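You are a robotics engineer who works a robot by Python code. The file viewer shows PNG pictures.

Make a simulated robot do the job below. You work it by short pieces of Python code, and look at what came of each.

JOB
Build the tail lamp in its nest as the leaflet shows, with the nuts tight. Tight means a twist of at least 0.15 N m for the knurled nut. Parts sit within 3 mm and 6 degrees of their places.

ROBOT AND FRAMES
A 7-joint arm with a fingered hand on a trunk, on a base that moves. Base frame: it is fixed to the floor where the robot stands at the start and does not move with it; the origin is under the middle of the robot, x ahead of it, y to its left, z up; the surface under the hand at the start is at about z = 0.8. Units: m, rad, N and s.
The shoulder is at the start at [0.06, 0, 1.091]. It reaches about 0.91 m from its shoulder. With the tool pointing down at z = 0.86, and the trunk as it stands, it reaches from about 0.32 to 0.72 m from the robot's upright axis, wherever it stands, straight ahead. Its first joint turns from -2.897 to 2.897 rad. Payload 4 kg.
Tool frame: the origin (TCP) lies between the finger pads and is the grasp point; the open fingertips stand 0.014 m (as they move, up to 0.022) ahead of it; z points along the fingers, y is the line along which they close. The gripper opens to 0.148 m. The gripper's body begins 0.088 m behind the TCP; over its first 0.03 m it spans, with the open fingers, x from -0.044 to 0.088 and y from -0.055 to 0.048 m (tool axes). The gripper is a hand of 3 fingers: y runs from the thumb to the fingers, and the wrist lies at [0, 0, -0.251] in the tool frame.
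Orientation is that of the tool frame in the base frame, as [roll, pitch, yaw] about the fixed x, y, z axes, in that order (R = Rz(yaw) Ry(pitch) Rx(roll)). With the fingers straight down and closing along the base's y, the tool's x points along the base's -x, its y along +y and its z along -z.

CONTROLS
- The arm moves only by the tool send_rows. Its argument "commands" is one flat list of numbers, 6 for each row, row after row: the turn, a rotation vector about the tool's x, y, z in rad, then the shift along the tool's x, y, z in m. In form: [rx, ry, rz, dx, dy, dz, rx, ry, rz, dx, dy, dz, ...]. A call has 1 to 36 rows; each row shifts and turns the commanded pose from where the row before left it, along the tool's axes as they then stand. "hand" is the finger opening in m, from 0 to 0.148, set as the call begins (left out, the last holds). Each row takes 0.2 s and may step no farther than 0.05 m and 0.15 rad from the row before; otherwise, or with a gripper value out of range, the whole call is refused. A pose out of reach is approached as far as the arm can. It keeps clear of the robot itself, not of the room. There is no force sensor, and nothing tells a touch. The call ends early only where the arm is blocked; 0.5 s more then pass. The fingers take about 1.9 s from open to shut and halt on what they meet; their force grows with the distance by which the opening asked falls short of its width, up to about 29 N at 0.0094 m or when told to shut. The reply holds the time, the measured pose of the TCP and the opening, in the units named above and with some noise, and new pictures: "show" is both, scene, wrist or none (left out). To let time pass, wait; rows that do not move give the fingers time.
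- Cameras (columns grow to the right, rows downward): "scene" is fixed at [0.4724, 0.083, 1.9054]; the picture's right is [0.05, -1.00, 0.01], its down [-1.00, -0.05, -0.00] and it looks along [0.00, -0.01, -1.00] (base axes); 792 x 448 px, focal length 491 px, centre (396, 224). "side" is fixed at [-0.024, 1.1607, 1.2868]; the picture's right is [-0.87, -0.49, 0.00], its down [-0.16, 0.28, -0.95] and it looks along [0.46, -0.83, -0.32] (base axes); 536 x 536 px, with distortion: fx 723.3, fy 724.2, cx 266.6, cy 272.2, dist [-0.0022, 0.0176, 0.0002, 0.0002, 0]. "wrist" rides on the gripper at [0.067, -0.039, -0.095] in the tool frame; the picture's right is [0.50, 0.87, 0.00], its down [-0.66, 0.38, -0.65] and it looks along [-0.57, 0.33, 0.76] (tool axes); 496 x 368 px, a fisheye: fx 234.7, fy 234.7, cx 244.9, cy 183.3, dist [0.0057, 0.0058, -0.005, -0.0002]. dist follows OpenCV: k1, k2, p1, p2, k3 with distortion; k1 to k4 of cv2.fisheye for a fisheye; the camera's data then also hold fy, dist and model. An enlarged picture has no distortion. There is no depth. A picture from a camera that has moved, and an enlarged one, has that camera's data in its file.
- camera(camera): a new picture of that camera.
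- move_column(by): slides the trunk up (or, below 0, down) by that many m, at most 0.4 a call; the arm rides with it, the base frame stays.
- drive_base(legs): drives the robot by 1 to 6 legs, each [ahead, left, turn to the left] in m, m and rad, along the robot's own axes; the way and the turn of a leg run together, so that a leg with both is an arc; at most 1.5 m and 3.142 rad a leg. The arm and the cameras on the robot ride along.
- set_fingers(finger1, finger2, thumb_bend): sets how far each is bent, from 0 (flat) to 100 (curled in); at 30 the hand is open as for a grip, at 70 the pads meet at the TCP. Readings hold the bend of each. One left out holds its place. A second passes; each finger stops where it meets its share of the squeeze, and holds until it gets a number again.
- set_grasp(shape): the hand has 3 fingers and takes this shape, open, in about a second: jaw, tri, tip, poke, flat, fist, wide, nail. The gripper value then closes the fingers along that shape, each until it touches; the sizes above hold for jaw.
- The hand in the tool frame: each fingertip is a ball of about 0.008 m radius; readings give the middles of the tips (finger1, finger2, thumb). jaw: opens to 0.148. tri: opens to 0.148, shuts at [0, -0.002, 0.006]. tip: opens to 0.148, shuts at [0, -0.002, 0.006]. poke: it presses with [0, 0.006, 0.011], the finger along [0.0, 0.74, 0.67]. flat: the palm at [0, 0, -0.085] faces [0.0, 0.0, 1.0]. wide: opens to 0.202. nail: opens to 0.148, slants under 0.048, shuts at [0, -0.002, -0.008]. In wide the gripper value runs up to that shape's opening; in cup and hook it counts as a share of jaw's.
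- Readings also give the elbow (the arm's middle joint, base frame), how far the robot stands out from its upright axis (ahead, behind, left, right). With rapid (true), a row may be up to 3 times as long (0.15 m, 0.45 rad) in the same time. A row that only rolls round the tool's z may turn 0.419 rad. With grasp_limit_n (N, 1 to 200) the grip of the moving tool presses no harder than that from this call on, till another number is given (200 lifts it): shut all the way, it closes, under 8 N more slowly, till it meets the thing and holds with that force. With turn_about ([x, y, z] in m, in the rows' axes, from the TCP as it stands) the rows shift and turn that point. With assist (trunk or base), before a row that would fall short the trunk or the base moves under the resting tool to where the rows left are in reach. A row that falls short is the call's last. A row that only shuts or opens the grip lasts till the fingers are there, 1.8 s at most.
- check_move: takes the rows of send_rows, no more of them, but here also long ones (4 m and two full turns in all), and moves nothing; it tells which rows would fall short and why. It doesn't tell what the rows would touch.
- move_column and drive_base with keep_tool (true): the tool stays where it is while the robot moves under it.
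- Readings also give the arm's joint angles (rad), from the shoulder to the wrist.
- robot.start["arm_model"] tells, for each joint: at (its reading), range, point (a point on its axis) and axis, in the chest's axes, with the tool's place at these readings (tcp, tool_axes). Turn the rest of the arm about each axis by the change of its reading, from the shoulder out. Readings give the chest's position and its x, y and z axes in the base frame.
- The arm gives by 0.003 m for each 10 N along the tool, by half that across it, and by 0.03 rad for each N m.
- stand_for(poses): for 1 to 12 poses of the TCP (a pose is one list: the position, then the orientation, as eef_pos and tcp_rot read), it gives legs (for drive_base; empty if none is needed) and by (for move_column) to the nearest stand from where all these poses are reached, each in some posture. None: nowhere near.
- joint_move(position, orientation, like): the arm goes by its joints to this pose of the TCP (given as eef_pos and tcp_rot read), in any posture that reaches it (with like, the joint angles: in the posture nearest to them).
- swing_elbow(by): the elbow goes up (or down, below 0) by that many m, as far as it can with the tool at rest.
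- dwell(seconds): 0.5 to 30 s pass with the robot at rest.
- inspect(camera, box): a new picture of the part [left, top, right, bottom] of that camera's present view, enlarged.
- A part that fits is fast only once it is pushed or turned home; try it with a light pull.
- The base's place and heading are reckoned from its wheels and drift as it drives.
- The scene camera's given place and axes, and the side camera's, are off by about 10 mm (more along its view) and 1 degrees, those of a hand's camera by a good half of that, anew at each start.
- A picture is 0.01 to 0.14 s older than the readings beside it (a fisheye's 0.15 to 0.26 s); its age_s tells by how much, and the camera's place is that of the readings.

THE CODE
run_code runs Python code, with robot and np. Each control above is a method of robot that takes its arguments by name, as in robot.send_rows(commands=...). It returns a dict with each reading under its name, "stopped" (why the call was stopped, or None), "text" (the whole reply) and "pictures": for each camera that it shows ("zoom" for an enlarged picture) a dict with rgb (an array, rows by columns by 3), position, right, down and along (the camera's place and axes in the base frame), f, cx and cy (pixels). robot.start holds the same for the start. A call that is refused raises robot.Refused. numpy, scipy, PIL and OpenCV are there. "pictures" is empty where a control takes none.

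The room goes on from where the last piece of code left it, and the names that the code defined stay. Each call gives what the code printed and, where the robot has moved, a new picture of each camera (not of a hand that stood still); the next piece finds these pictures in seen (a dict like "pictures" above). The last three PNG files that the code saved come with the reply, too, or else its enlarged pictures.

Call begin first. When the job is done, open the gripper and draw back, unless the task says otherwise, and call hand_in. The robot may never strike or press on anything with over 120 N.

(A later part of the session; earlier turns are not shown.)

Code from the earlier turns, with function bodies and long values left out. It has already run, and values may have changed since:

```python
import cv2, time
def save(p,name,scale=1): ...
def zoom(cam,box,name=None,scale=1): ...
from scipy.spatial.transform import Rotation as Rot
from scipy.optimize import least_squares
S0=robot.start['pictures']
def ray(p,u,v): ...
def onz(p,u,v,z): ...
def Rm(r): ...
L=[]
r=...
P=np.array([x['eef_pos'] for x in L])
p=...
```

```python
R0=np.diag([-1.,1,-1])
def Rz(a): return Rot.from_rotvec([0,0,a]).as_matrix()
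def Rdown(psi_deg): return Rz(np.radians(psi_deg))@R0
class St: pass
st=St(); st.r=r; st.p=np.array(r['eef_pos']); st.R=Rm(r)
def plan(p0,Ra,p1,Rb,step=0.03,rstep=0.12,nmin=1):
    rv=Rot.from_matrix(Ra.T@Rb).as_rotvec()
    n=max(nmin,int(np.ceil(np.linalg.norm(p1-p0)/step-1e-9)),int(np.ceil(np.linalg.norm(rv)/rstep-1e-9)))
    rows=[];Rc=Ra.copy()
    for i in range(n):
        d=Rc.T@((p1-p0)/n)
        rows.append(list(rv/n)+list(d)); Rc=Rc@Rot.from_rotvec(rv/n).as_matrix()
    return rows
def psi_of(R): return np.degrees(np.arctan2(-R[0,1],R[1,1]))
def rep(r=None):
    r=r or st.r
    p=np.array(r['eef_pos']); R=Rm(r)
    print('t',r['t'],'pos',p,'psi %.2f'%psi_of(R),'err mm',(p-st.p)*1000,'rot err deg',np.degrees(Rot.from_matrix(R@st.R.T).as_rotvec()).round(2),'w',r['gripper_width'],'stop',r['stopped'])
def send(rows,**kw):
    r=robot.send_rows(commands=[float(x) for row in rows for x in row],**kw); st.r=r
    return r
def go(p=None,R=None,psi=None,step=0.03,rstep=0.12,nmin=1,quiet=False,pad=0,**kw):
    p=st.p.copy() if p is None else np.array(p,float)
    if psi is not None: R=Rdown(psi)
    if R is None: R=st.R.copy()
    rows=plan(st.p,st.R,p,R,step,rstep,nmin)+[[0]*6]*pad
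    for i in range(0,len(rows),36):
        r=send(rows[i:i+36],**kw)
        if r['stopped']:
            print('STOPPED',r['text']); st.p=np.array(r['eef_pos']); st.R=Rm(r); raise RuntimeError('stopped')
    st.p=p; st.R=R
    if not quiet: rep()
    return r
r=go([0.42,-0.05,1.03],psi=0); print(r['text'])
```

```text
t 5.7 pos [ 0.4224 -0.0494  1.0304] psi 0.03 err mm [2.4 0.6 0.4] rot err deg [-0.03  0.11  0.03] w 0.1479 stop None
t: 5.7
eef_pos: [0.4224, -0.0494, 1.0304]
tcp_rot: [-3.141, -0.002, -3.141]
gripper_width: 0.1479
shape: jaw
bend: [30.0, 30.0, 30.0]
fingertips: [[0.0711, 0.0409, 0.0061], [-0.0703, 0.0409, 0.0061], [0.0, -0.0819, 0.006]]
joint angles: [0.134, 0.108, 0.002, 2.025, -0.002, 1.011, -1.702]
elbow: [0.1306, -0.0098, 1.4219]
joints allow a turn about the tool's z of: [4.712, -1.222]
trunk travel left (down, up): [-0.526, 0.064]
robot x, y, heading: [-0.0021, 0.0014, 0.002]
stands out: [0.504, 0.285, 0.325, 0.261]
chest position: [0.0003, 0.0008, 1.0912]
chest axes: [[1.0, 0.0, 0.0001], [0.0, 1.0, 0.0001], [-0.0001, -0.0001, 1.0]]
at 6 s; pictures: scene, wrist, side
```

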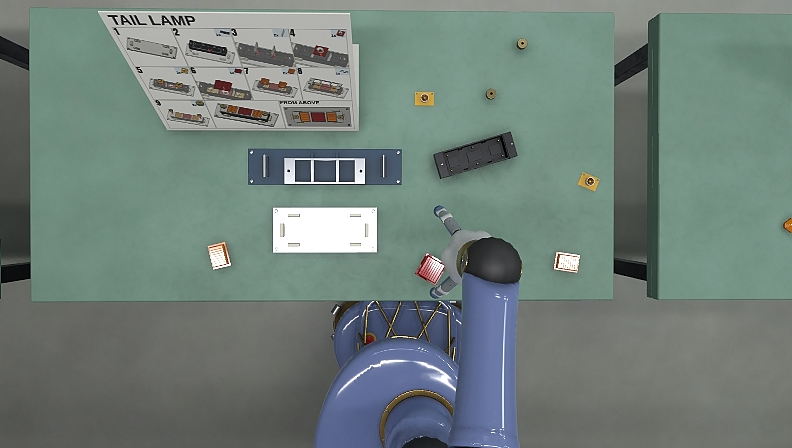

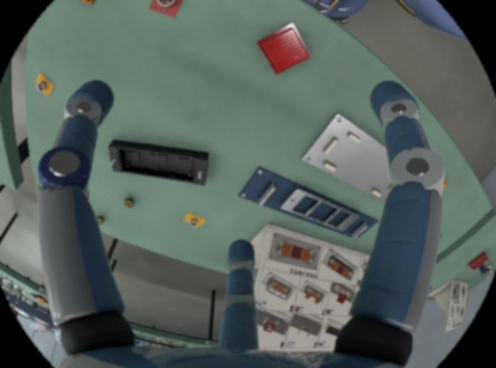

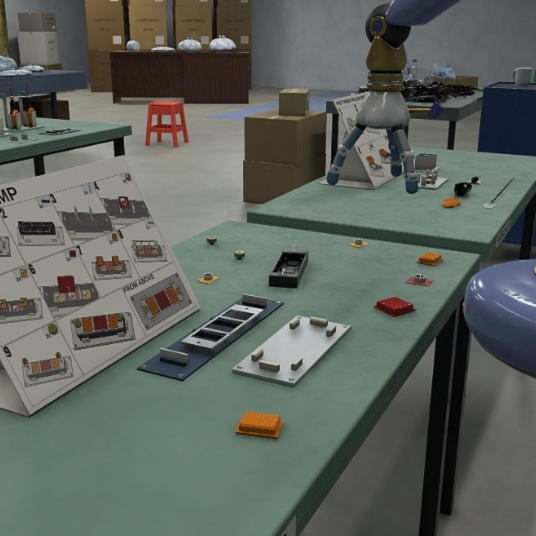

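```python
for i in range(3):
    st.r=robot.dwell(seconds=0.5); rep()
for i in range(3):
    go(pad=1)
go([0.45,0.0,1.0]); st.r=robot.dwell(seconds=0.5); rep()
go([0.42,-0.05,1.03]); st.r=robot.dwell(seconds=0.5); rep()
r=robot.set_grasp(shape='tip'); print(r['text'])
for w in [0.10,0.06,0.04,0.03,0.02,0.01,0.0]:
    r=go(hand=w,pad=3,quiet=True); print(w,r['gripper_width'],r['bend'],r['fingertips'])
p=zoom('wrist',[150,0,350,200],'a.png',2)
p=zoom('side',[335,130,425,220],'b.png',2)
```

```text
t 6.2 pos [ 0.4223 -0.0495  1.0304] psi 0.03 err mm [2.3 0.5 0.4] rot err deg [0.03 0.   0.03] w 0.1479 stop None
t 6.7 pos [ 0.4223 -0.0495  1.0305] psi 0.03 err mm [2.3 0.5 0.5] rot err deg [0.03 0.   0.03] w 0.1479 stop None
t 7.2 pos [ 0.4223 -0.0495  1.0305] psi 0.03 err mm [2.3 0.5 0.5] rot err deg [0.03 0.   0.03] w 0.1479 stop None
t 7.6 pos [ 0.4223 -0.0495  1.0305] psi 0.03 err mm [2.3 0.5 0.5] rot err deg [0.03 0.   0.03] w 0.1479 stop None
t 8.1 pos [ 0.4223 -0.0495  1.0305] psi 0.03 err mm [2.3 0.5 0.5] rot err deg [0.03 0.   0.03] w 0.1479 stop None
t 8.6 pos [ 0.4223 -0.0495  1.0305] psi 0.03 err mm [2.3 0.5 0.5] rot err deg [0.03 0.   0.03] w 0.1479 stop None
t 9.7 pos [0.4526 0.0012 0.9997] psi 0.03 err mm [ 2.6  1.2 -0.3] rot err deg [-0.03  0.11  0.03] w 0.1479 stop None
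t 10.2 pos [0.4528 0.0014 0.9994] psi 0.03 err mm [ 2.8  1.4 -0.6] rot err deg [0.03 0.   0.03] w 0.1479 stop None
t 11.1 pos [ 0.4198 -0.0511  1.0301] psi 0.03 err mm [-0.2 -1.1  0.1] rot err deg [ 0.09 -0.23  0.03] w 0.1479 stop None
t 11.6 pos [ 0.4209 -0.0494  1.0299] psi 0.03 err mm [ 0.9  0.6 -0.1] rot err deg [-0.02  0.06  0.03] w 0.1479 stop None
t: 12.5
eef_pos: [0.4209, -0.0494, 1.0298]
tcp_rot: [3.142, -0.001, -3.141]
gripper_width: 0.1479
shape: tip
bend: [30.0, 30.0, 30.0]
fingertips: [[0.0711, 0.0409, 0.0061], [-0.0703, 0.0409, 0.0061], [0.0, -0.0819, 0.006]]
joint angles: [0.143, 0.103, 0.005, 2.03, 0.0, 1.009, -1.709]
elbow: [0.1316, -0.0082, 1.4229]
trunk travel left (down, up): [-0.526, 0.064]
robot x, y, heading: [-0.0021, 0.0014, 0.002]
stands out: [0.503, 0.285, 0.325, 0.261]
chest position: [0.0004, 0.001, 1.0912]
chest axes: [[1.0, 0.0, 0.0], [0.0, 1.0, -0.0001], [0.0, 0.0001, 1.0]]
0.1 0.0999 [43.0, 43.0, 43.0] [[0.0509, 0.0287, 0.0069], [-0.0506, 0.0294, 0.0058], [0.0, -0.0582, 0.0063]]
0.06 0.0584 [54.0, 54.0, 54.0] [[0.0333, 0.0182, 0.0052], [-0.0323, 0.019, 0.0058], [0.0, -0.0387, 0.0062]]
0.04 0.0397 [59.0, 59.0, 60.0] [[0.0239, 0.014, 0.0056], [-0.0248, 0.0139, 0.0059], [0.0001, -0.0282, 0.0055]]
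0.03 0.0304 [62.0, 62.0, 61.0] [[0.0201, 0.0116, 0.0064], [-0.0199, 0.011, 0.0062], [0.0006, -0.0225, 0.0062]]
0.02 0.0189 [65.0, 65.0, 65.0] [[0.0152, 0.0091, 0.006], [-0.0145, 0.009, 0.0064], [-0.0002, -0.0169, 0.0057]]
0.01 0.0097 [67.0, 67.0, 67.0] [[0.0109, 0.0071, 0.006], [-0.0108, 0.0068, 0.0062], [-0.0004, -0.0128, 0.0053]]
0.0 0.0 [71.0, 71.0, 70.0] [[0.005, 0.0034, 0.0061], [-0.0056, 0.0029, 0.0051], [-0.0001, -0.0055, 0.0049]]
at 23 s; pictures: scene, wrist, side, a.png, b.png
```

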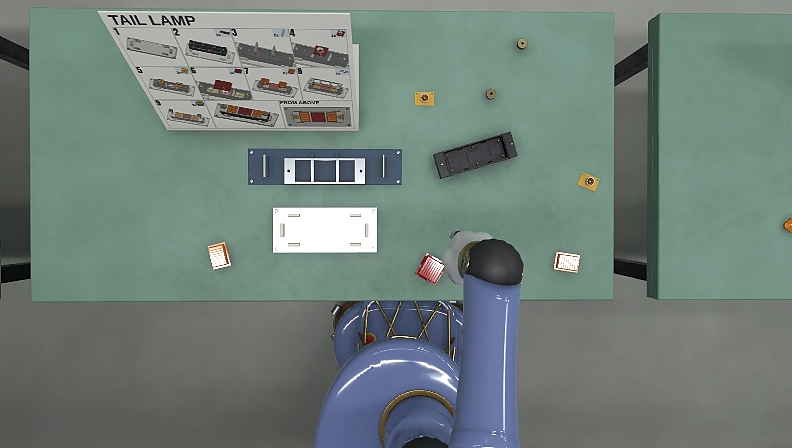

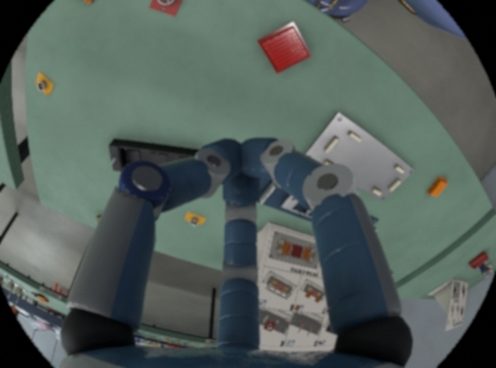

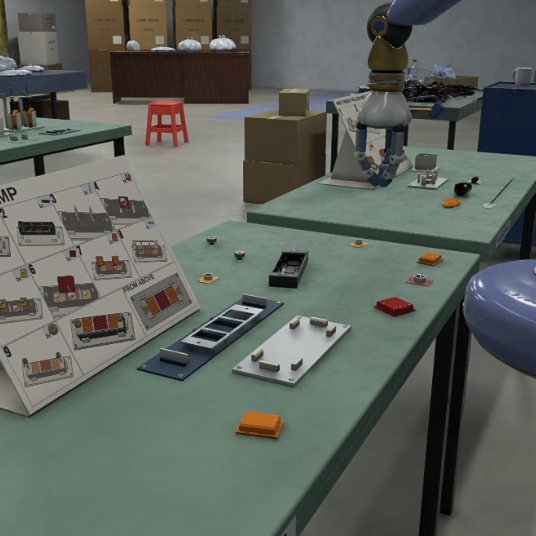

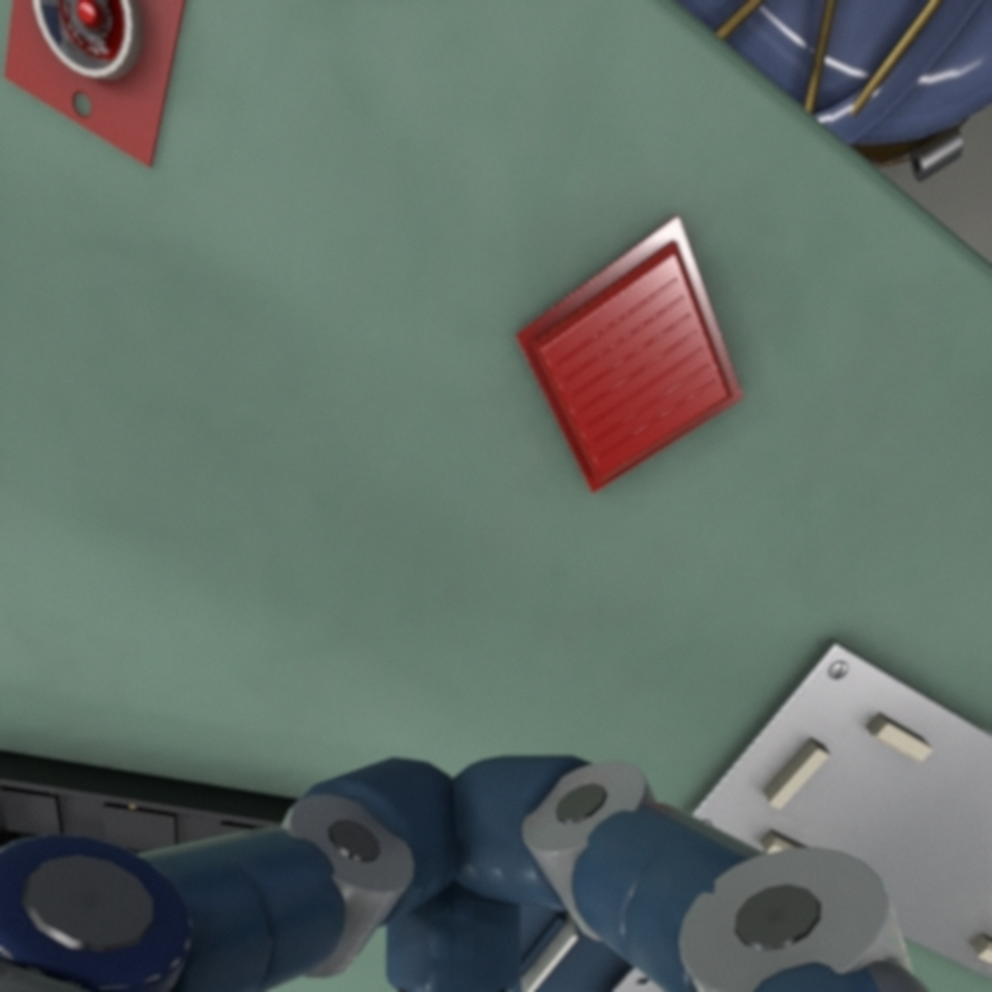

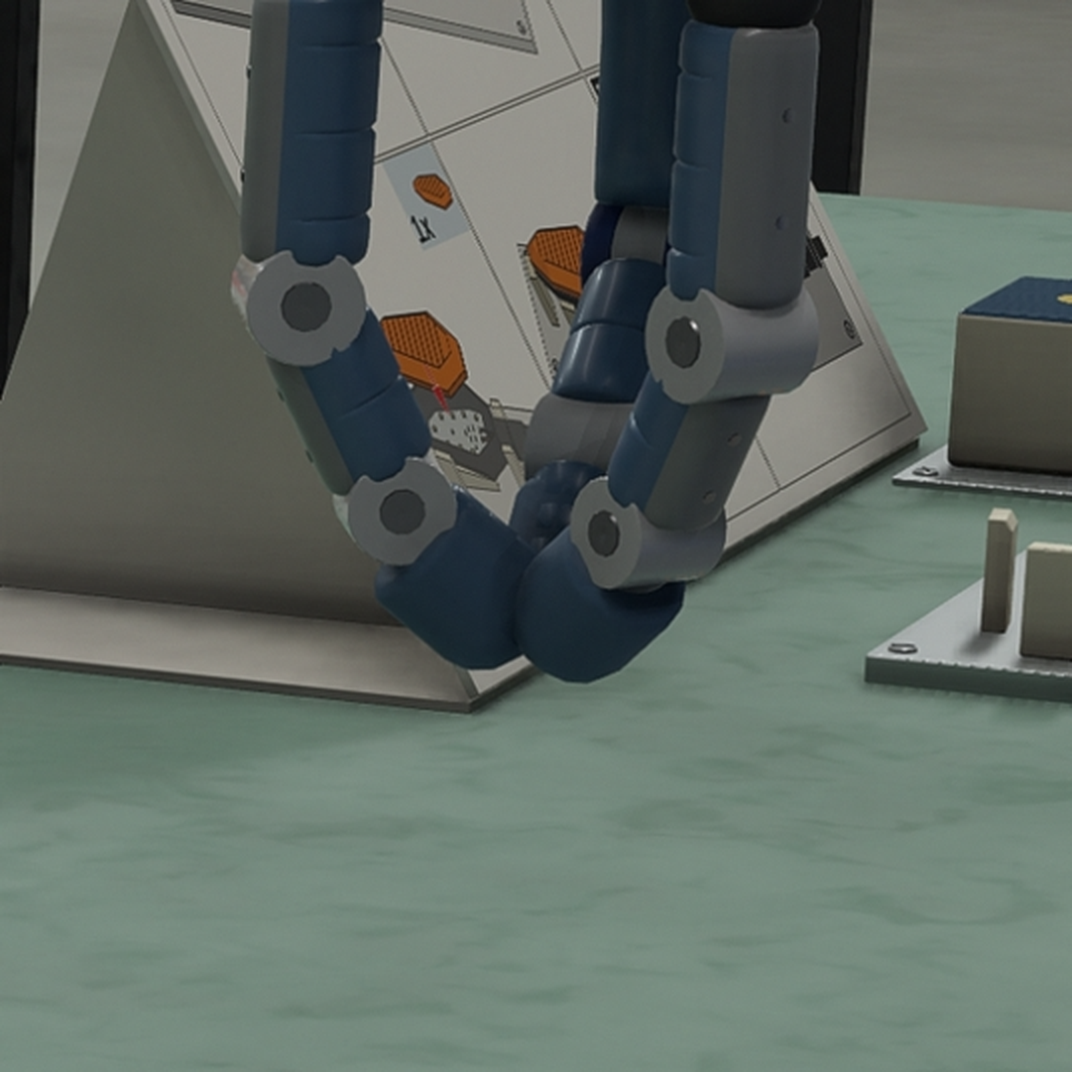

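```python
CAL={c:np.zeros(6) for c in ['scene','side','wrist']}
def campose(p,cal=None):
    c=(cal or CAL)[p['cam']]
    if '_R' not in p:
        M=np.array([p['right'],p['down'],p['along']]).T
        U,_,Vt=np.linalg.svd(M); p['_R']=U@Vt
    R=p['_R']
    return np.array(p['position'])+R@c[3:], R@Rot.from_rotvec(c[:3]).as_matrix()
def proj(p,X,cal=None):
    o,R=campose(p,cal); Y=(np.asarray(X,float)-o)@R
    x=Y[...,0]/Y[...,2]; y=Y[...,1]/Y[...,2]
    if p.get('model')=='fisheye':
        rr=np.hypot(Y[...,0],Y[...,1])+1e-12; th=np.arctan2(rr,Y[...,2]); k=p['dist']
        td=th*(1+k[0]*th**2+k[1]*th**4+k[2]*th**6+k[3]*th**8); x=Y[...,0]/rr*td; y=Y[...,1]/rr*td
    return np.stack([p['cx']+p['f']*x,p['cy']+p.get('fy',p['f'])*y],-1)
def ray(p,u,v):
    o,R=campose(p); d=R@np.array([(u-p['cx'])/p['f'],(v-p['cy'])/p.get('fy',p['f']),1]); return o,d/np.linalg.norm(d)
def onz(p,u,v,z):
    o,d=ray(p,u,v); return o+d*(z-o[2])/d[2]
def tri(obs):
    A=np.zeros((3,3));b=np.zeros(3)
    for p,u,v in obs:
        o,d=ray(p,u,v); M=np.eye(3)-np.outer(d,d); A+=M; b+=M@o
    return np.linalg.solve(A,b)
def snap(cam):
    p=dict(robot.camera(camera=cam)['pictures'][cam]); p['cam']=cam; return p
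NAT={c:dict(S0[c],cam=c) for c in ['scene','side']}
SIZE=dict(scene=(792,448),side=(536,536),wrist=(496,368))
def zoom(cam,box,name=None,scale=1):
    r=robot.inspect(camera=cam,box=[int(round(b)) for b in box]); p=dict(r['pictures']['zoom']); p['cam']=cam
    p['tcp']=(np.array(st.r['eef_pos']),Rm(st.r))
    if name: save(p,name,scale)
    return p
def look(cam,X,mag=6,name=None,scale=1,nat=None):
    nat=nat or (NAT[cam] if cam in NAT else snap('wrist'))
    u,v=proj(nat,X); W,H=SIZE[cam]; w=W/mag; h=(H if cam=='scene' else W)/mag
    u=np.clip(u,w/2,W-w/2); v=np.clip(v,h/2,H-h/2)
    return zoom(cam,[u-w/2,v-h/2,u+w/2,v+h/2],name,scale)
def crop(p,X,half,out=200):
    u,v=proj(p,X); s=out/(2*half)
    M=np.array([[s,0,-(u-half)*s],[0,s,-(v-half)*s]])
    return cv2.warpAffine(p['rgb'],M,(out,out),flags=cv2.INTER_CUBIC)
def montage(ims,cols,name):
    h,w=ims[0].shape[:2]; rows=-(-len(ims)//cols); M=np.zeros((rows*h,cols*w,3),np.uint8)
    for i,im in enumerate(ims): M[i//cols*h:(i//cols+1)*h,i%cols*w:(i%cols+1)*w]=im
    save(M,name)
sc=NAT['scene']
F={}
def nz(u,v,box,s,z): # from earlier enlarged views
    return onz(sc,u,v,z)
F['rk1']=onz(sc,240+216/7.04,181+(117-358)/7.04+16.5,0.805)
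F['rk2']=onz(sc,240+994/7.04,197.5+(119-358)/7.04,0.805)
F['rk3']=onz(sc,240+216/7.04,197.5+(271-358)/7.04,0.805)
F['rk4']=onz(sc,240+994/7.04,197.5+(272-358)/7.04,0.805)
p=zoom('scene',[240,130,420,265]); print(p['f'],p['cx'],p['cy'])
for n,(u,v) in dict(rk1=(216,117),rk2=(994,119),rk3=(216,271),rk4=(994,272),ne1=(348,429),ne2=(863,429),ne3=(348,631),ne4=(863,630)).items(): F[n]=onz(p,u/1.6,v/1.6,0.805 if n[0]=='r' else 0.809)
for n,(u,v) in dict(bz1=(413,217),bz2=(797,217)).items(): F[n]=onz(p,u/1.6,v/1.6,0.815)
p=zoom('scene',[400,30,532,115])
for n,(u,v,z) in dict(a11=(217,537,.801),a12=(346,538,.801),n1=(1110,111,.818),n2=(847,535,.818)).items(): F[n]=onz(p,u/1.6,v/1.6,z)
p=zoom('scene',[520,145,652,220])
for n,(u,v,z) in dict(a21=(611,279,.801),a22=(743,335,.801)).items(): F[n]=onz(p,u/1.6,v/1.6,z)
p=zoom('scene',[480,220,612,295])
F['r1']=onz(p,251/1.6,383/1.6,.801); F['r2']=onz(p,251/1.6,545/1.6,.801)
for k,v in F.items(): print(k,v)
go([0.36,-0.30,1.05],hand=0.148)
```

```text
1629.8 615.0 311.9
rk1 [0.6203 0.4001 0.805 ]
rk2 [0.6359 0.0731 0.805 ]
rk3 [0.5556 0.3969 0.805 ]
rk4 [0.5714 0.07   0.805 ]
ne1 [0.4919 0.3374 0.809 ]
ne2 [0.5024 0.1219 0.809 ]
ne3 [0.4073 0.3333 0.809 ]
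ne4 [0.418  0.1178 0.809 ]
bz1 [0.5814 0.3133 0.815 ]
bz2 [0.5894 0.1535 0.815 ]
a11 [0.7708 0.0374 0.801 ]
a12 [0.7723 0.003  0.801 ]
n1 [ 0.8906 -0.1917  0.818 ]
n2 [ 0.7753 -0.1276  0.818 ]
a21 [ 0.6085 -0.3486  0.801 ]
a22 [ 0.5968 -0.3806  0.801 ]
r1 [ 0.4063 -0.1821  0.801 ]
r2 [ 0.3681 -0.1839  0.801 ]
t 25.1 pos [ 0.3589 -0.2979  1.0502] psi 0.03 err mm [-1.1  2.1  0.2] rot err deg [0.09 0.06 0.03] w 0.1478 stop None
at 25 s; pictures: scene, wrist, side, 056_zoom.png, 057_zoom.png, 058_zoom.png
```

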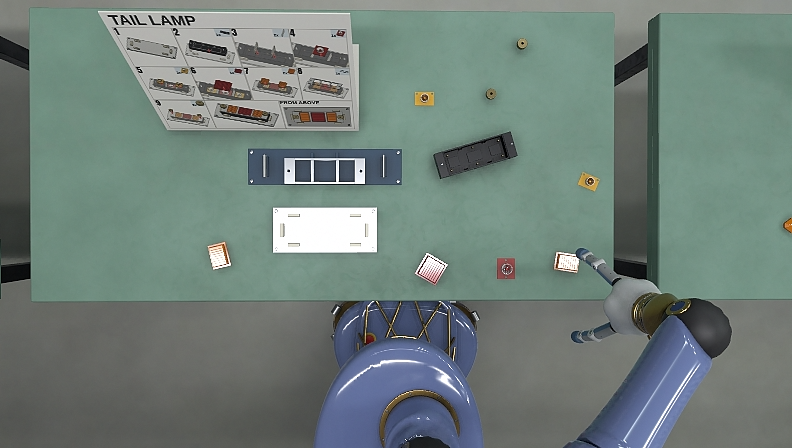

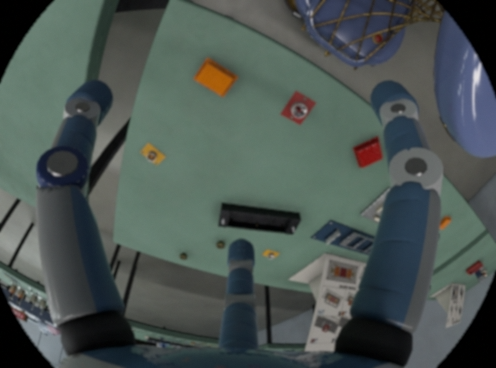

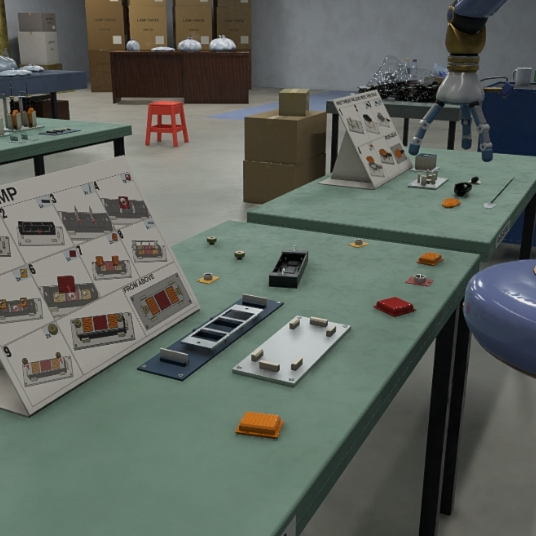

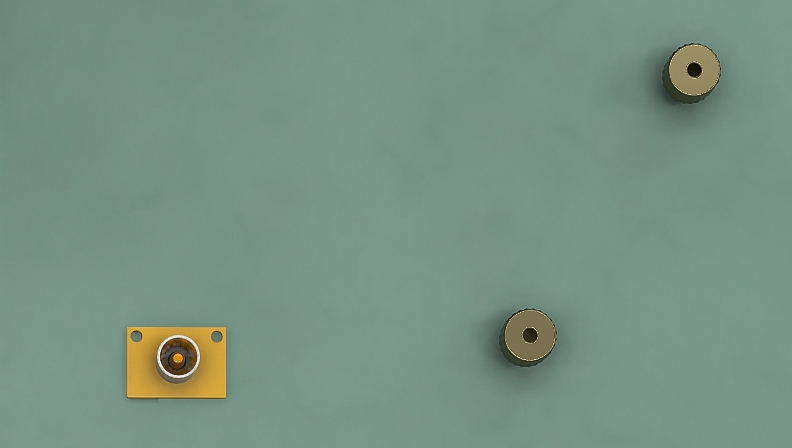

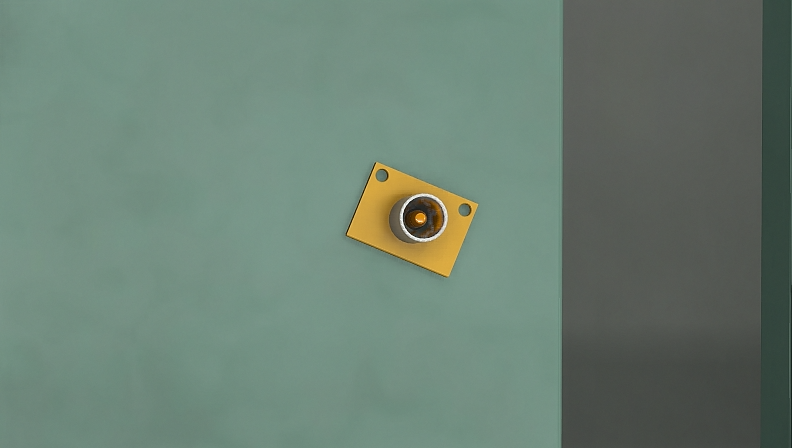

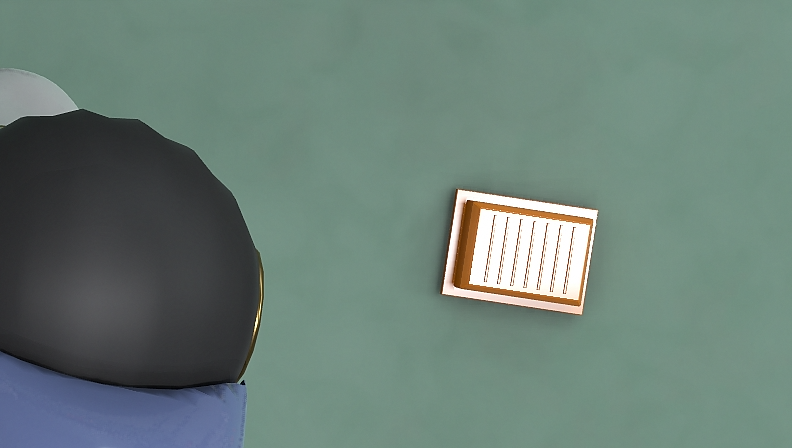

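```python
ZS={}
names=list(F)
for cam in ['scene','side']:
    ims=[]
    for n in names:
        p=look(cam,F[n]); ZS[(cam,n)]=p
        im=crop(p,F[n],25 if cam=='scene' else 100,200).copy(); cv2.putText(im,n,(3,15),0,0.5,(255,255,0),1); ims.append(im)
    montage(ims,6,cam+'.png')
```

```text
at 25 s; pictures: scene.png, side.png
```

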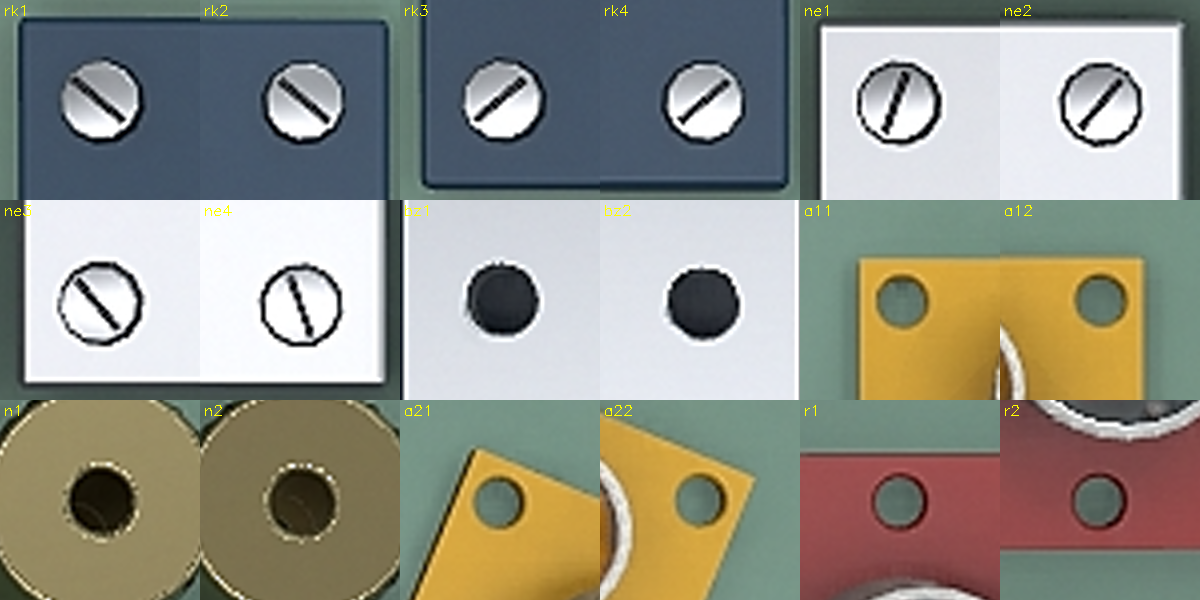

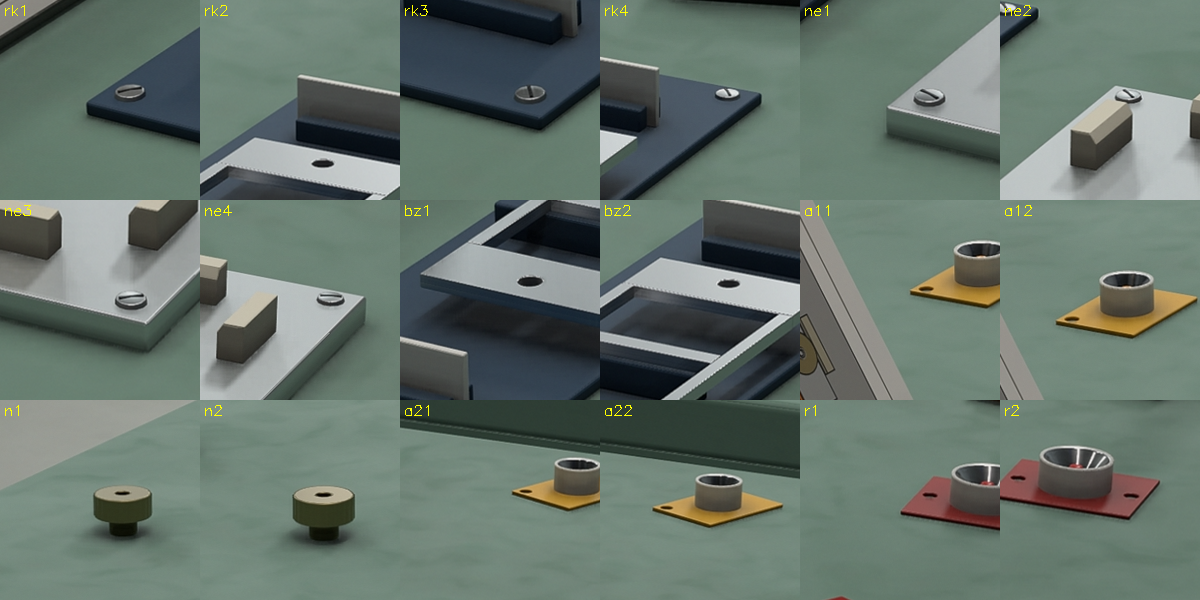

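```python
WV=[]
def settle(t=0.5):
    st.r=robot.dwell(seconds=t)
def wviews(tag):
    settle(0.7)
    nat=snap('wrist'); o,R=campose(nat); out=[]
    for n in names:
        u,v=proj(nat,F[n]); Y=(F[n]-o)@R; ang=np.degrees(np.arccos(Y[2]/np.linalg.norm(Y)))
        if 30<u<466 and 25<v<330 and ang<52 and np.linalg.norm(Y)<0.5:
            p=look('wrist',F[n],5,nat=nat); WV.append((tag,n,p)); out.append(n)
    print(tag,out)
poses=[([0.42,-0.25,0.93],0),([0.55,-0.28,0.92],-30),([0.45,-0.12,0.93],-120),([0.62,-0.08,0.93],-30),([0.50,0.05,0.93],0),([0.48,0.17,0.92],40),([0.46,0.26,0.93],-30),([0.48,0.22,0.93],-120),([0.48,0.20,0.96],-200)]
for i,(pp,ps) in enumerate(poses):
    go(pp,psi=ps); wviews(i)
print(st.r['text'])
ims=[]
for tag,n,p in WV[:60]:
    im=crop(p,F[n],120,130).copy(); cv2.putText(im,f'{tag} {n}',(3,12),0,0.45,(255,255,0),1); ims.append(im)
montage(ims,10,'a.png'); print(len(WV))
```

```text
t 26.6 pos [ 0.4211 -0.2504  0.9293] psi 0.03 err mm [ 1.1 -0.4 -0.7] rot err deg [-0.02  0.17  0.03] w 0.1478 stop None
0 ['rk4', 'ne2', 'ne4', 'n2', 'a21', 'a22', 'r1', 'r2']
t 28.7 pos [ 0.5504 -0.2795  0.9202] psi -30.11 err mm [0.4 0.5 0.2] rot err deg [-0.08  0.05 -0.11] w 0.1478 stop None
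1 ['a11', 'a12', 'n1', 'n2', 'a21', 'a22']
t 32.5 pos [ 0.4506 -0.12    0.929 ] psi -119.95 err mm [ 0.6  0.  -1. ] rot err deg [-0.16 -0.28  0.05] w 0.1478 stop None
2 ['a21', 'a22', 'r1', 'r2']
t 36.3 pos [ 0.6206 -0.0809  0.9287] psi -30.00 err mm [ 0.6 -0.9 -1.3] rot err deg [-0.09  0.25  0.  ] w 0.1478 stop None
3 ['rk2', 'rk4', 'a11', 'a12', 'n1', 'n2']
t 38.7 pos [0.5012 0.0495 0.9288] psi -0.38 err mm [ 1.2 -0.5 -1.2] rot err deg [-0.21 -0.17 -0.38] w 0.1478 stop None
4 ['rk1', 'rk2', 'rk3', 'rk4', 'ne1', 'ne2', 'ne3', 'ne4', 'bz1', 'bz2', 'a11', 'a12', 'n2']
t 41.0 pos [0.4807 0.1698 0.9191] psi 39.91 err mm [ 0.7 -0.2 -0.9] rot err deg [-0.18  0.07 -0.09] w 0.1478 stop None
5 ['rk1', 'rk2', 'rk3', 'rk4', 'ne1', 'ne2', 'ne3', 'ne4', 'bz1', 'bz2']
t 44.2 pos [0.4592 0.259  0.9274] psi -29.94 err mm [-0.8 -1.  -2.6] rot err deg [-0.31 -0.02  0.06] w 0.1478 stop None
6 ['rk1', 'rk2', 'rk3', 'rk4', 'ne1', 'ne2', 'ne3', 'ne4', 'bz1', 'bz2', 'a11']
t 48.1 pos [0.4805 0.2205 0.9291] psi -120.07 err mm [ 0.5  0.5 -0.9] rot err deg [-0.03  0.06 -0.07] w 0.1478 stop None
7 ['rk2', 'rk4', 'ne2', 'ne4', 'bz2', 'a11', 'a12']
t 51.6 pos [0.4799 0.1992 0.9586] psi 160.06 err mm [-0.1 -0.8 -1.4] rot err deg [ 0.14 -0.05  0.06] w 0.1478 stop None
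8 ['rk4', 'ne1', 'ne2', 'ne3', 'ne4', 'r1']
t: 52.3
eef_pos: [0.4799, 0.1993, 0.9584]
tcp_rot: [-3.139, 0.0, -0.348]
gripper_width: 0.1478
shape: tip
bend: [30.0, 30.0, 30.0]
fingertips: [[0.0708, 0.0405, 0.0062], [-0.0709, 0.0393, 0.0064], [-0.0002, -0.0819, 0.006]]
joint angles: [-1.11, 0.654, -0.925, 1.745, 0.599, 1.047, 1.89]
elbow: [0.1846, 0.1884, 1.3435]
trunk travel left (down, up): [-0.526, 0.064]
robot x, y, heading: [-0.0021, 0.0014, 0.002]
stands out: [0.587, 0.285, 0.326, 0.261]
chest position: [0.0005, 0.0011, 1.0911]
chest axes: [[1.0, 0.0, -0.0001], [0.0, 1.0, -0.0002], [0.0001, 0.0002, 1.0]]
71
at 52 s; pictures: scene, wrist, side, a.png
```

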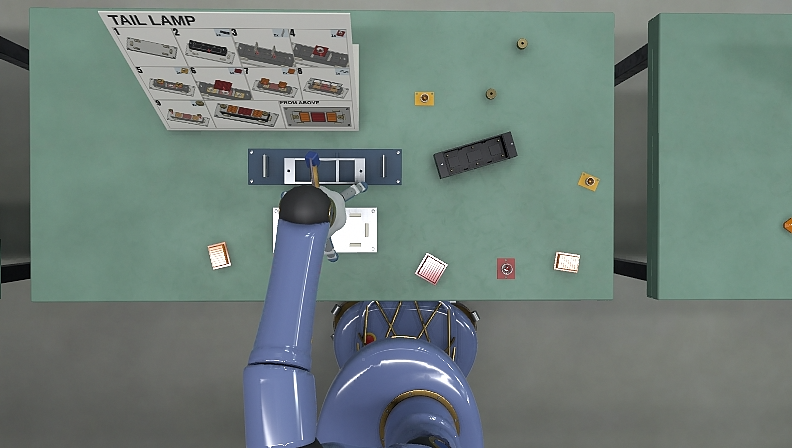

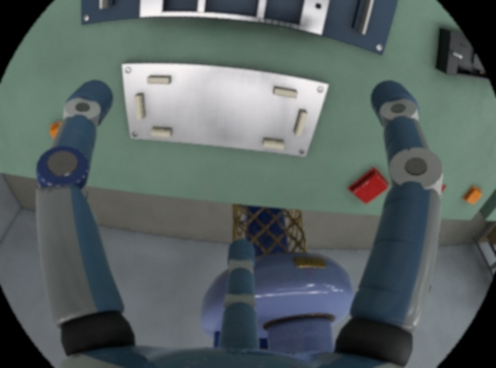

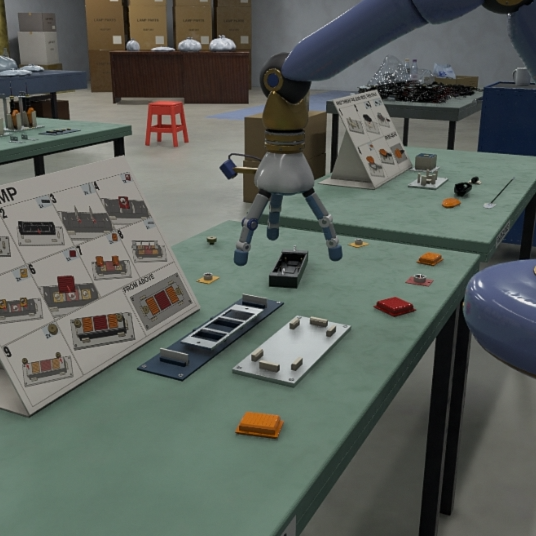

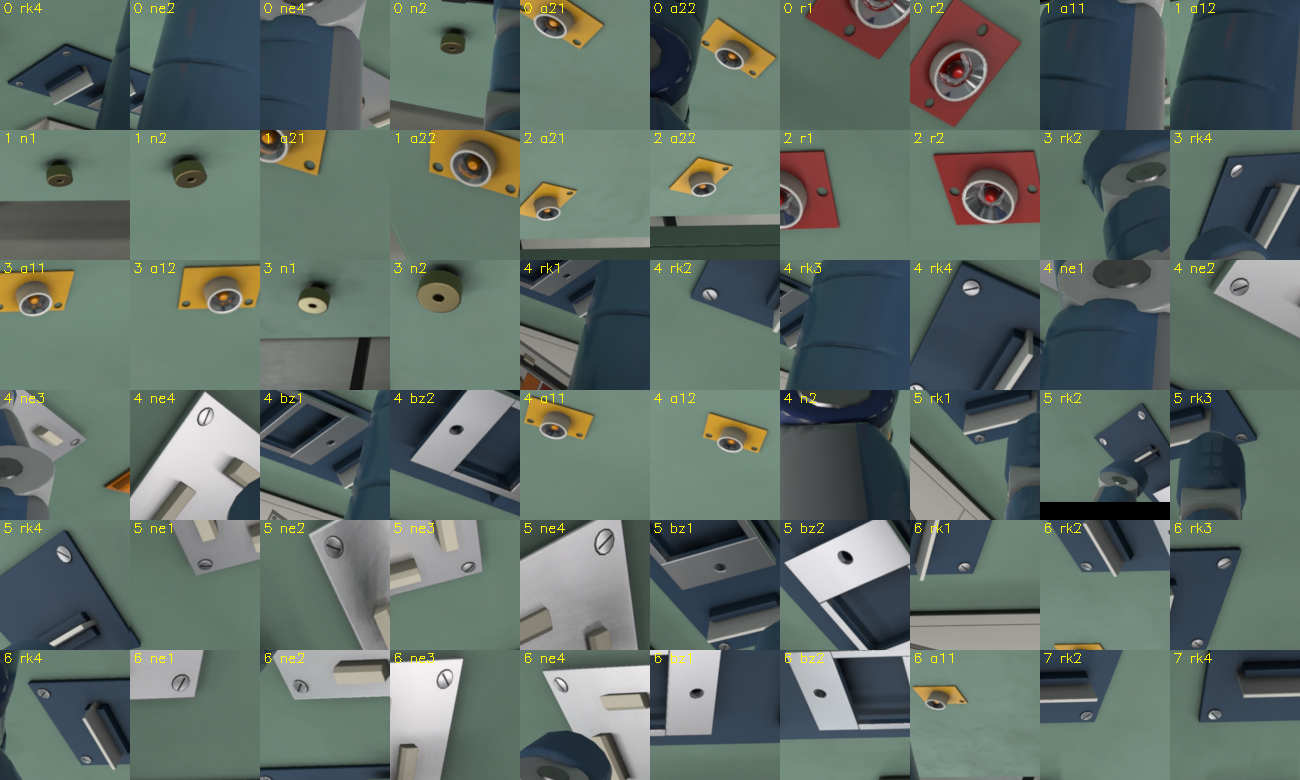

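```python
F0={k:v.copy() for k,v in F.items()}
OBS=[]
for x,y in [(57,50),(452,47),(59,180),(189,178),(1237,171),(312,305),(438,297),(710,295),(971,288),(1239,286),(205,416),(330,441),(456,429),(979,438),(1242,437),(63,553),(205,565),(334,546),(468,566),(604,541),(719,567),(845,557),(964,566),(1086,566),(1224,563),(44,693),(180,682),(300,686),(444,679),(560,685),(696,692),(820,693),(1086,715),(1214,714)]:
    tag,n,p=WV[y//130*10+x//130]; uv=proj(p,F[n])+(np.array([x%130,y%130])-65)*240/130; OBS.append((p,n,uv))
for x,y in [(130,92),(530,93),(728,93),(929,96),(1128,95),(131,299),(330,298),(530,281),(728,283),(926,288),(122,493),(324,494),(526,491),(930,495),(1131,495)]:
    n=names[y//200*6+x//200]; p=ZS[('side',n)]; OBS.append((p,n,proj(p,F[n])+np.array([x%200,y%200])-100))
for n in names: p=ZS[('scene',n)]; OBS.append((p,n,proj(p,F[n])))
def BA(OBS,verbose=True):
    cams=['scene','side','wrist']
    def unpack(x): return {c:x[6*i:6*i+6] for i,c in enumerate(cams)},{n:x[18+3*i:21+3*i] for i,n in enumerate(names)}
    def res(x,prior=True):
        cal,G=unpack(x); out=[]
        for p,n,uv in OBS:
            d=np.linalg.norm(G[n]-p['position'])
            out.append((proj(p,G[n],cal)-uv)/p['f']*d*1000*(1 if p['cam']=='wrist' else 2))
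        if prior:
            out.append(x[:18]/np.tile([.02,.02,.02,.015,.015,.015],3)*0.3)
            out.append(np.array([G['a11'][2]-G['a12'][2],G['a21'][2]-G['a22'][2],G['r1'][2]-G['r2'][2],G['rk1'][2]-G['rk2'][2]])*1000)
        return np.concatenate(out)
    x0=np.concatenate([CAL[c] for c in cams]+[F[n] for n in names])
    s=least_squares(res,x0,loss='soft_l1',f_scale=0.5,x_scale=0.01)
    cal,G=unpack(s.x); CAL.update(cal); F.update(G)
    e=res(s.x,False).reshape(-1,2)
    if verbose:
        for c in cams:
            m=[i for i,o in enumerate(OBS) if o[0]['cam']==c]; print(c,CAL[c],'rms',np.sqrt((e[m]**2).sum(1).mean()))
        for n in names: print(n,F[n])
    return e
e=BA(OBS)
def grad(p,sig=1.0):
    k='_g%.1f'%sig
    if k not in p:
        im=cv2.GaussianBlur(p['rgb'].astype(np.float32),(0,0),sig)
        p[k]=(cv2.Sobel(im,cv2.CV_32F,1,0,ksize=3)/8,cv2.Sobel(im,cv2.CV_32F,0,1,ksize=3)/8)
    return p[k]
def samp(im,uv):
    sh=uv.shape[:-1]; u=(uv.reshape(-1,2)-0.5).astype(np.float32)
    out=np.concatenate([cv2.remap(im,u[i:i+30000,0][None],u[i:i+30000,1][None],cv2.INTER_LINEAR)[0] for i in range(0,len(u),30000)])
    return out.reshape(sh+(-1,))
def circ(X,r,n=48):
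    a=np.linspace(0,2*np.pi,n,endpoint=False); return X+r*np.stack([np.cos(a),np.sin(a),0*a],1)
def findcirc(p,X,rs,search=12):
    gx,gy=grad(p); best=None
    for r in rs:
        uv=proj(p,circ(X,r)); t=np.roll(uv,-1,0)-np.roll(uv,1,0); nn=np.stack([t[:,1],-t[:,0]],1); nn/=np.linalg.norm(nn,axis=1)[:,None]
        o=np.arange(-search,search+.01,0.5); O=np.stack(np.meshgrid(o,o),-1).reshape(-1,2)
        U=uv[None]+O[:,None]
        g=samp(gx,U)*nn[None,:,0:1]+samp(gy,U)*nn[None,:,1:2]
        s=np.sqrt(np.linalg.norm(g,axis=-1)).mean(1); i=s.argmax()
        if best is None or s[i]>best[0]: best=(s[i],O[i],r)
    return proj(p,X)+best[1],best[0],best[2]
RAD=dict(rk=[.0036,.0038,.004],ne=[.0036,.0038,.004],bz=[.0031,.0033,.0035],a1=[.0022,.0024],a2=[.0022,.0024],r1=[.0022,.0024],r2=[.0022,.0024],n1=[.0028,.003],n2=[.0028,.003])
CAND=[(n,p,t) for t,n,p in WV]+[(n,p,c) for (c,n),p in ZS.items()]
def detect():
    out=[];ims=[]
    for i,(n,p,t) in enumerate(CAND):
        uv,s,r=findcirc(p,F[n],RAD[n[:2]]); out.append((p,n,uv,s,r))
        c=proj(p,F[n]); im=crop(p,F[n],30,110).copy()
        for q in (proj(p,circ(F[n],r,16))+uv-c-c+30)*110/60: cv2.circle(im,(int(q[0]),int(q[1])),1,(0,255,0),-1)
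        cv2.putText(im,f'{i} {s:.1f}',(3,12),0,0.45,(255,255,0),1); ims.append(im)
    montage(ims,12,'a.png'); return out
D=detect()
```

```text
scene [-0.0015  0.0031 -0.0003  0.0021  0.0085 -0.0521] rms 0.23429302337043859
side [-0.0027 -0.0047  0.0034  0.0103 -0.0571 -0.0057] rms 0.2814175754422642
wrist [-0.018  -0.0006 -0.0062  0.003   0.0391 -0.0429] rms 1.8571200721179435
rk1 [0.6088 0.3918 0.866 ]
rk2 [0.6245 0.0679 0.8659]
rk3 [0.5448 0.3888 0.8657]
rk4 [0.561  0.0644 0.8642]
ne1 [0.4817 0.3302 0.8687]
ne2 [0.4921 0.1163 0.868 ]
ne3 [0.3976 0.3261 0.8679]
ne4 [0.4082 0.1122 0.8671]
bz1 [0.5701 0.3055 0.8785]
bz2 [0.5781 0.1475 0.878 ]
a11 [0.7581 0.0325 0.8628]
a12 [ 0.7596 -0.0016  0.8628]
n1 [ 0.8781 -0.195   0.8773]
n2 [ 0.7636 -0.1318  0.8766]
a21 [ 0.5979 -0.3519  0.8597]
a22 [ 0.5863 -0.3837  0.8597]
r1 [ 0.3966 -0.1865  0.8584]
r2 [ 0.3586 -0.1883  0.8583]
at 52 s; pictures: a.png
```

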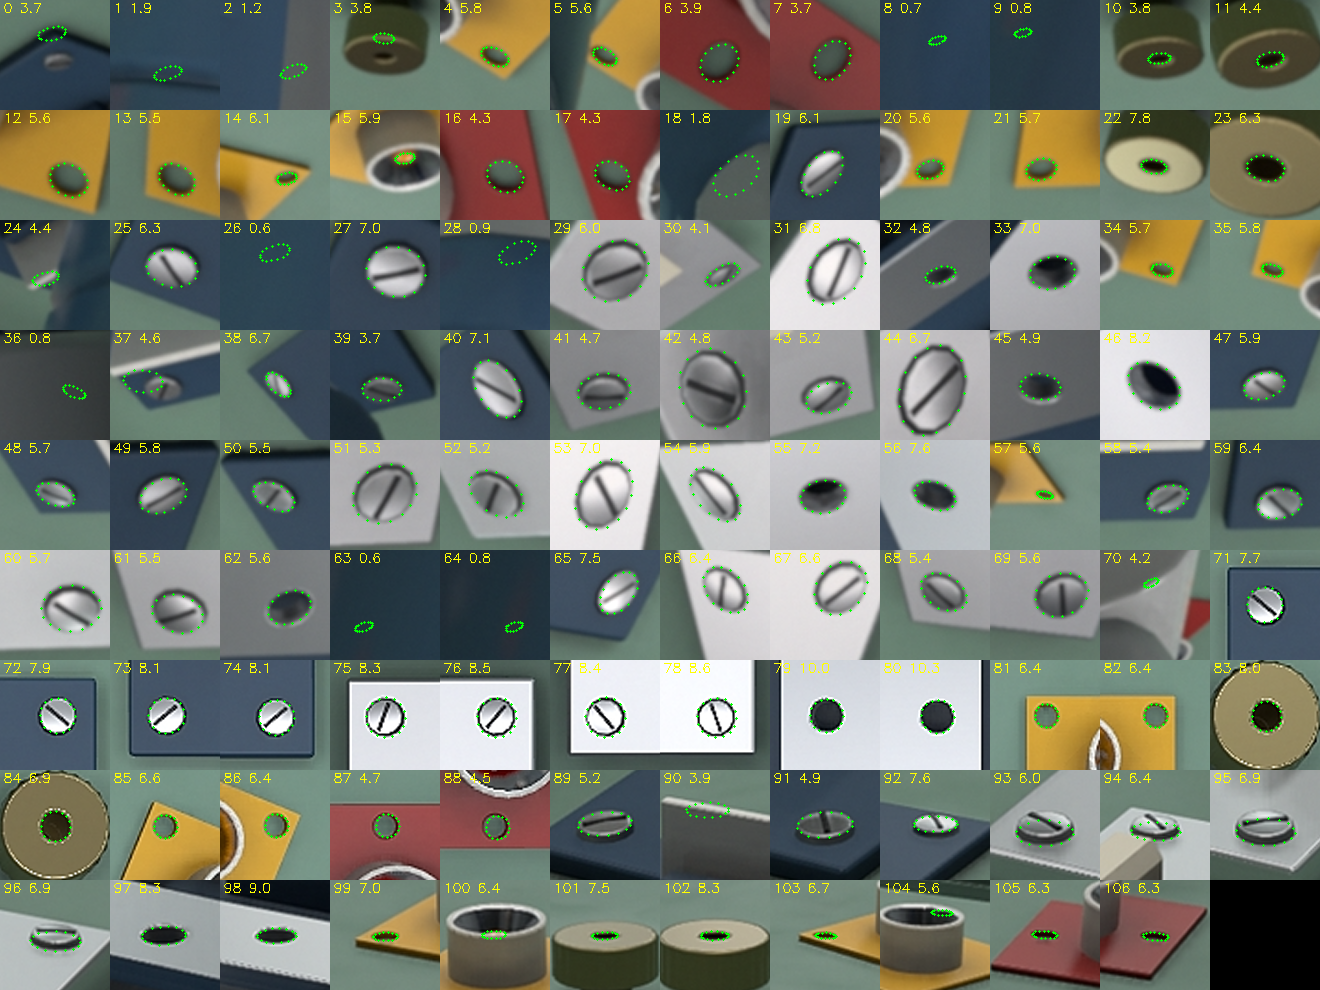

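```python
bad={0,1,2,3,8,9,15,18,24,26,28,36,37,63,64,70,90,100,104}
OBS=[(p,n,uv) for i,(p,n,uv,s,r) in enumerate(D) if i not in bad]
tags=[CAND[i][2] for i in range(len(D)) if i not in bad]
e=BA(OBS)
for t,o,ee in zip(tags,OBS,e):
    if o[0]['cam']=='wrist': print(t,o[1],ee.round(2), o[0]['age_s'])
```

```text
scene [-0.0101  0.0082  0.0003 -0.0022 -0.0023 -0.1368] rms 0.24392738979979767
side [-0.0044 -0.0011 -0.0059  0.0044 -0.1406 -0.0309] rms 0.127541244328528
wrist [-0.0085 -0.0051 -0.0081  0.0031  0.0975 -0.1064] rms 0.891380950427881
rk1 [0.61   0.3908 0.9502]
rk2 [0.6254 0.0674 0.9502]
rk3 [0.546  0.3876 0.9503]
rk4 [0.5618 0.0638 0.9499]
ne1 [0.4827 0.3296 0.9531]
ne2 [0.4929 0.1158 0.9532]
ne3 [0.3986 0.3256 0.9534]
ne4 [0.409  0.1118 0.9532]
bz1 [0.5713 0.3047 0.9631]
bz2 [0.5788 0.1468 0.9631]
a11 [0.7588 0.0316 0.9462]
a12 [ 0.7605 -0.0021  0.946 ]
n1 [ 0.8787 -0.1955  0.9607]
n2 [ 0.7642 -0.1321  0.9609]
a21 [ 0.5983 -0.352   0.9463]
a22 [ 0.587  -0.3841  0.9462]
r1 [ 0.3975 -0.1868  0.9465]
r2 [ 0.3593 -0.1886  0.9465]
0 a21 [0.15 0.38] 0.226
0 a22 [0.   0.29] 0.226
0 r1 [0.23 0.06] 0.226
0 r2 [ 0.2  -0.17] 0.226
1 n1 [-0.48  0.32] 0.234
1 n2 [-0.07  0.14] 0.234
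1 a21 [-1.09 -0.95] 0.234
1 a22 [-1.2  -0.94] 0.234
2 a21 [ 0.51 -0.06] 0.214
2 r1 [0.26 0.02] 0.214
2 r2 [0.12 0.03] 0.214
3 rk4 [ 1.02 -1.97] 0.245
3 a11 [ 0.86 -0.93] 0.245
3 a12 [ 0.92 -0.92] 0.245
3 n1 [ 0.87 -0.61] 0.245
3 n2 [ 0.47 -0.58] 0.245
4 rk2 [-0.69  0.55] 0.236
4 rk4 [-0.93  0.4 ] 0.236
4 ne2 [-0.72  0.2 ] 0.236
4 ne3 [-0.47  0.65] 0.236
4 ne4 [-0.95  0.12] 0.236
4 bz1 [-0.61  1.21] 0.236
4 bz2 [-0.67  0.45] 0.236
4 a11 [-1.3   0.36] 0.236
4 a12 [-0.8   0.28] 0.236
5 rk2 [-0.28 -1.39] 0.245
5 rk3 [ 0.24 -0.48] 0.245
5 rk4 [-0.52 -1.65] 0.245
5 ne1 [ 0.22 -0.97] 0.245
5 ne2 [ 0.04 -0.81] 0.245
5 ne3 [ 0.31 -1.61] 0.245
5 ne4 [ 0.21 -1.15] 0.245
5 bz1 [ 0.21 -0.6 ] 0.245
5 bz2 [-0.07 -1.06] 0.245
6 rk1 [0.3  0.44] 0.223
6 rk2 [ 0.57 -0.04] 0.223
6 rk3 [0.12 0.34] 0.223
6 rk4 [0.44 0.18] 0.223
6 ne1 [0.04 0.06] 0.223
6 ne2 [0.31 0.09] 0.223
6 ne3 [0.07 0.04] 0.223
6 ne4 [0.49 0.26] 0.223
6 bz1 [0.24 0.14] 0.223
6 bz2 [0.11 0.09] 0.223
6 a11 [ 0.6  -0.02] 0.223
7 rk2 [-0.01 -0.19] 0.237
7 rk4 [ 0.01 -0.07] 0.237
7 ne2 [-0.2  -0.12] 0.237
7 ne4 [-0.15 -0.43] 0.237
7 bz2 [-0.07 -0.13] 0.237
8 rk4 [-0.32  0.8 ] 0.216
8 ne1 [-0.12  0.82] 0.216
8 ne2 [-0.31  0.84] 0.216
8 ne3 [-0.26  1.12] 0.216
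8 ne4 [-0.22  1.04] 0.216
at 52 s; pictures: none, as the robot has not moved
```

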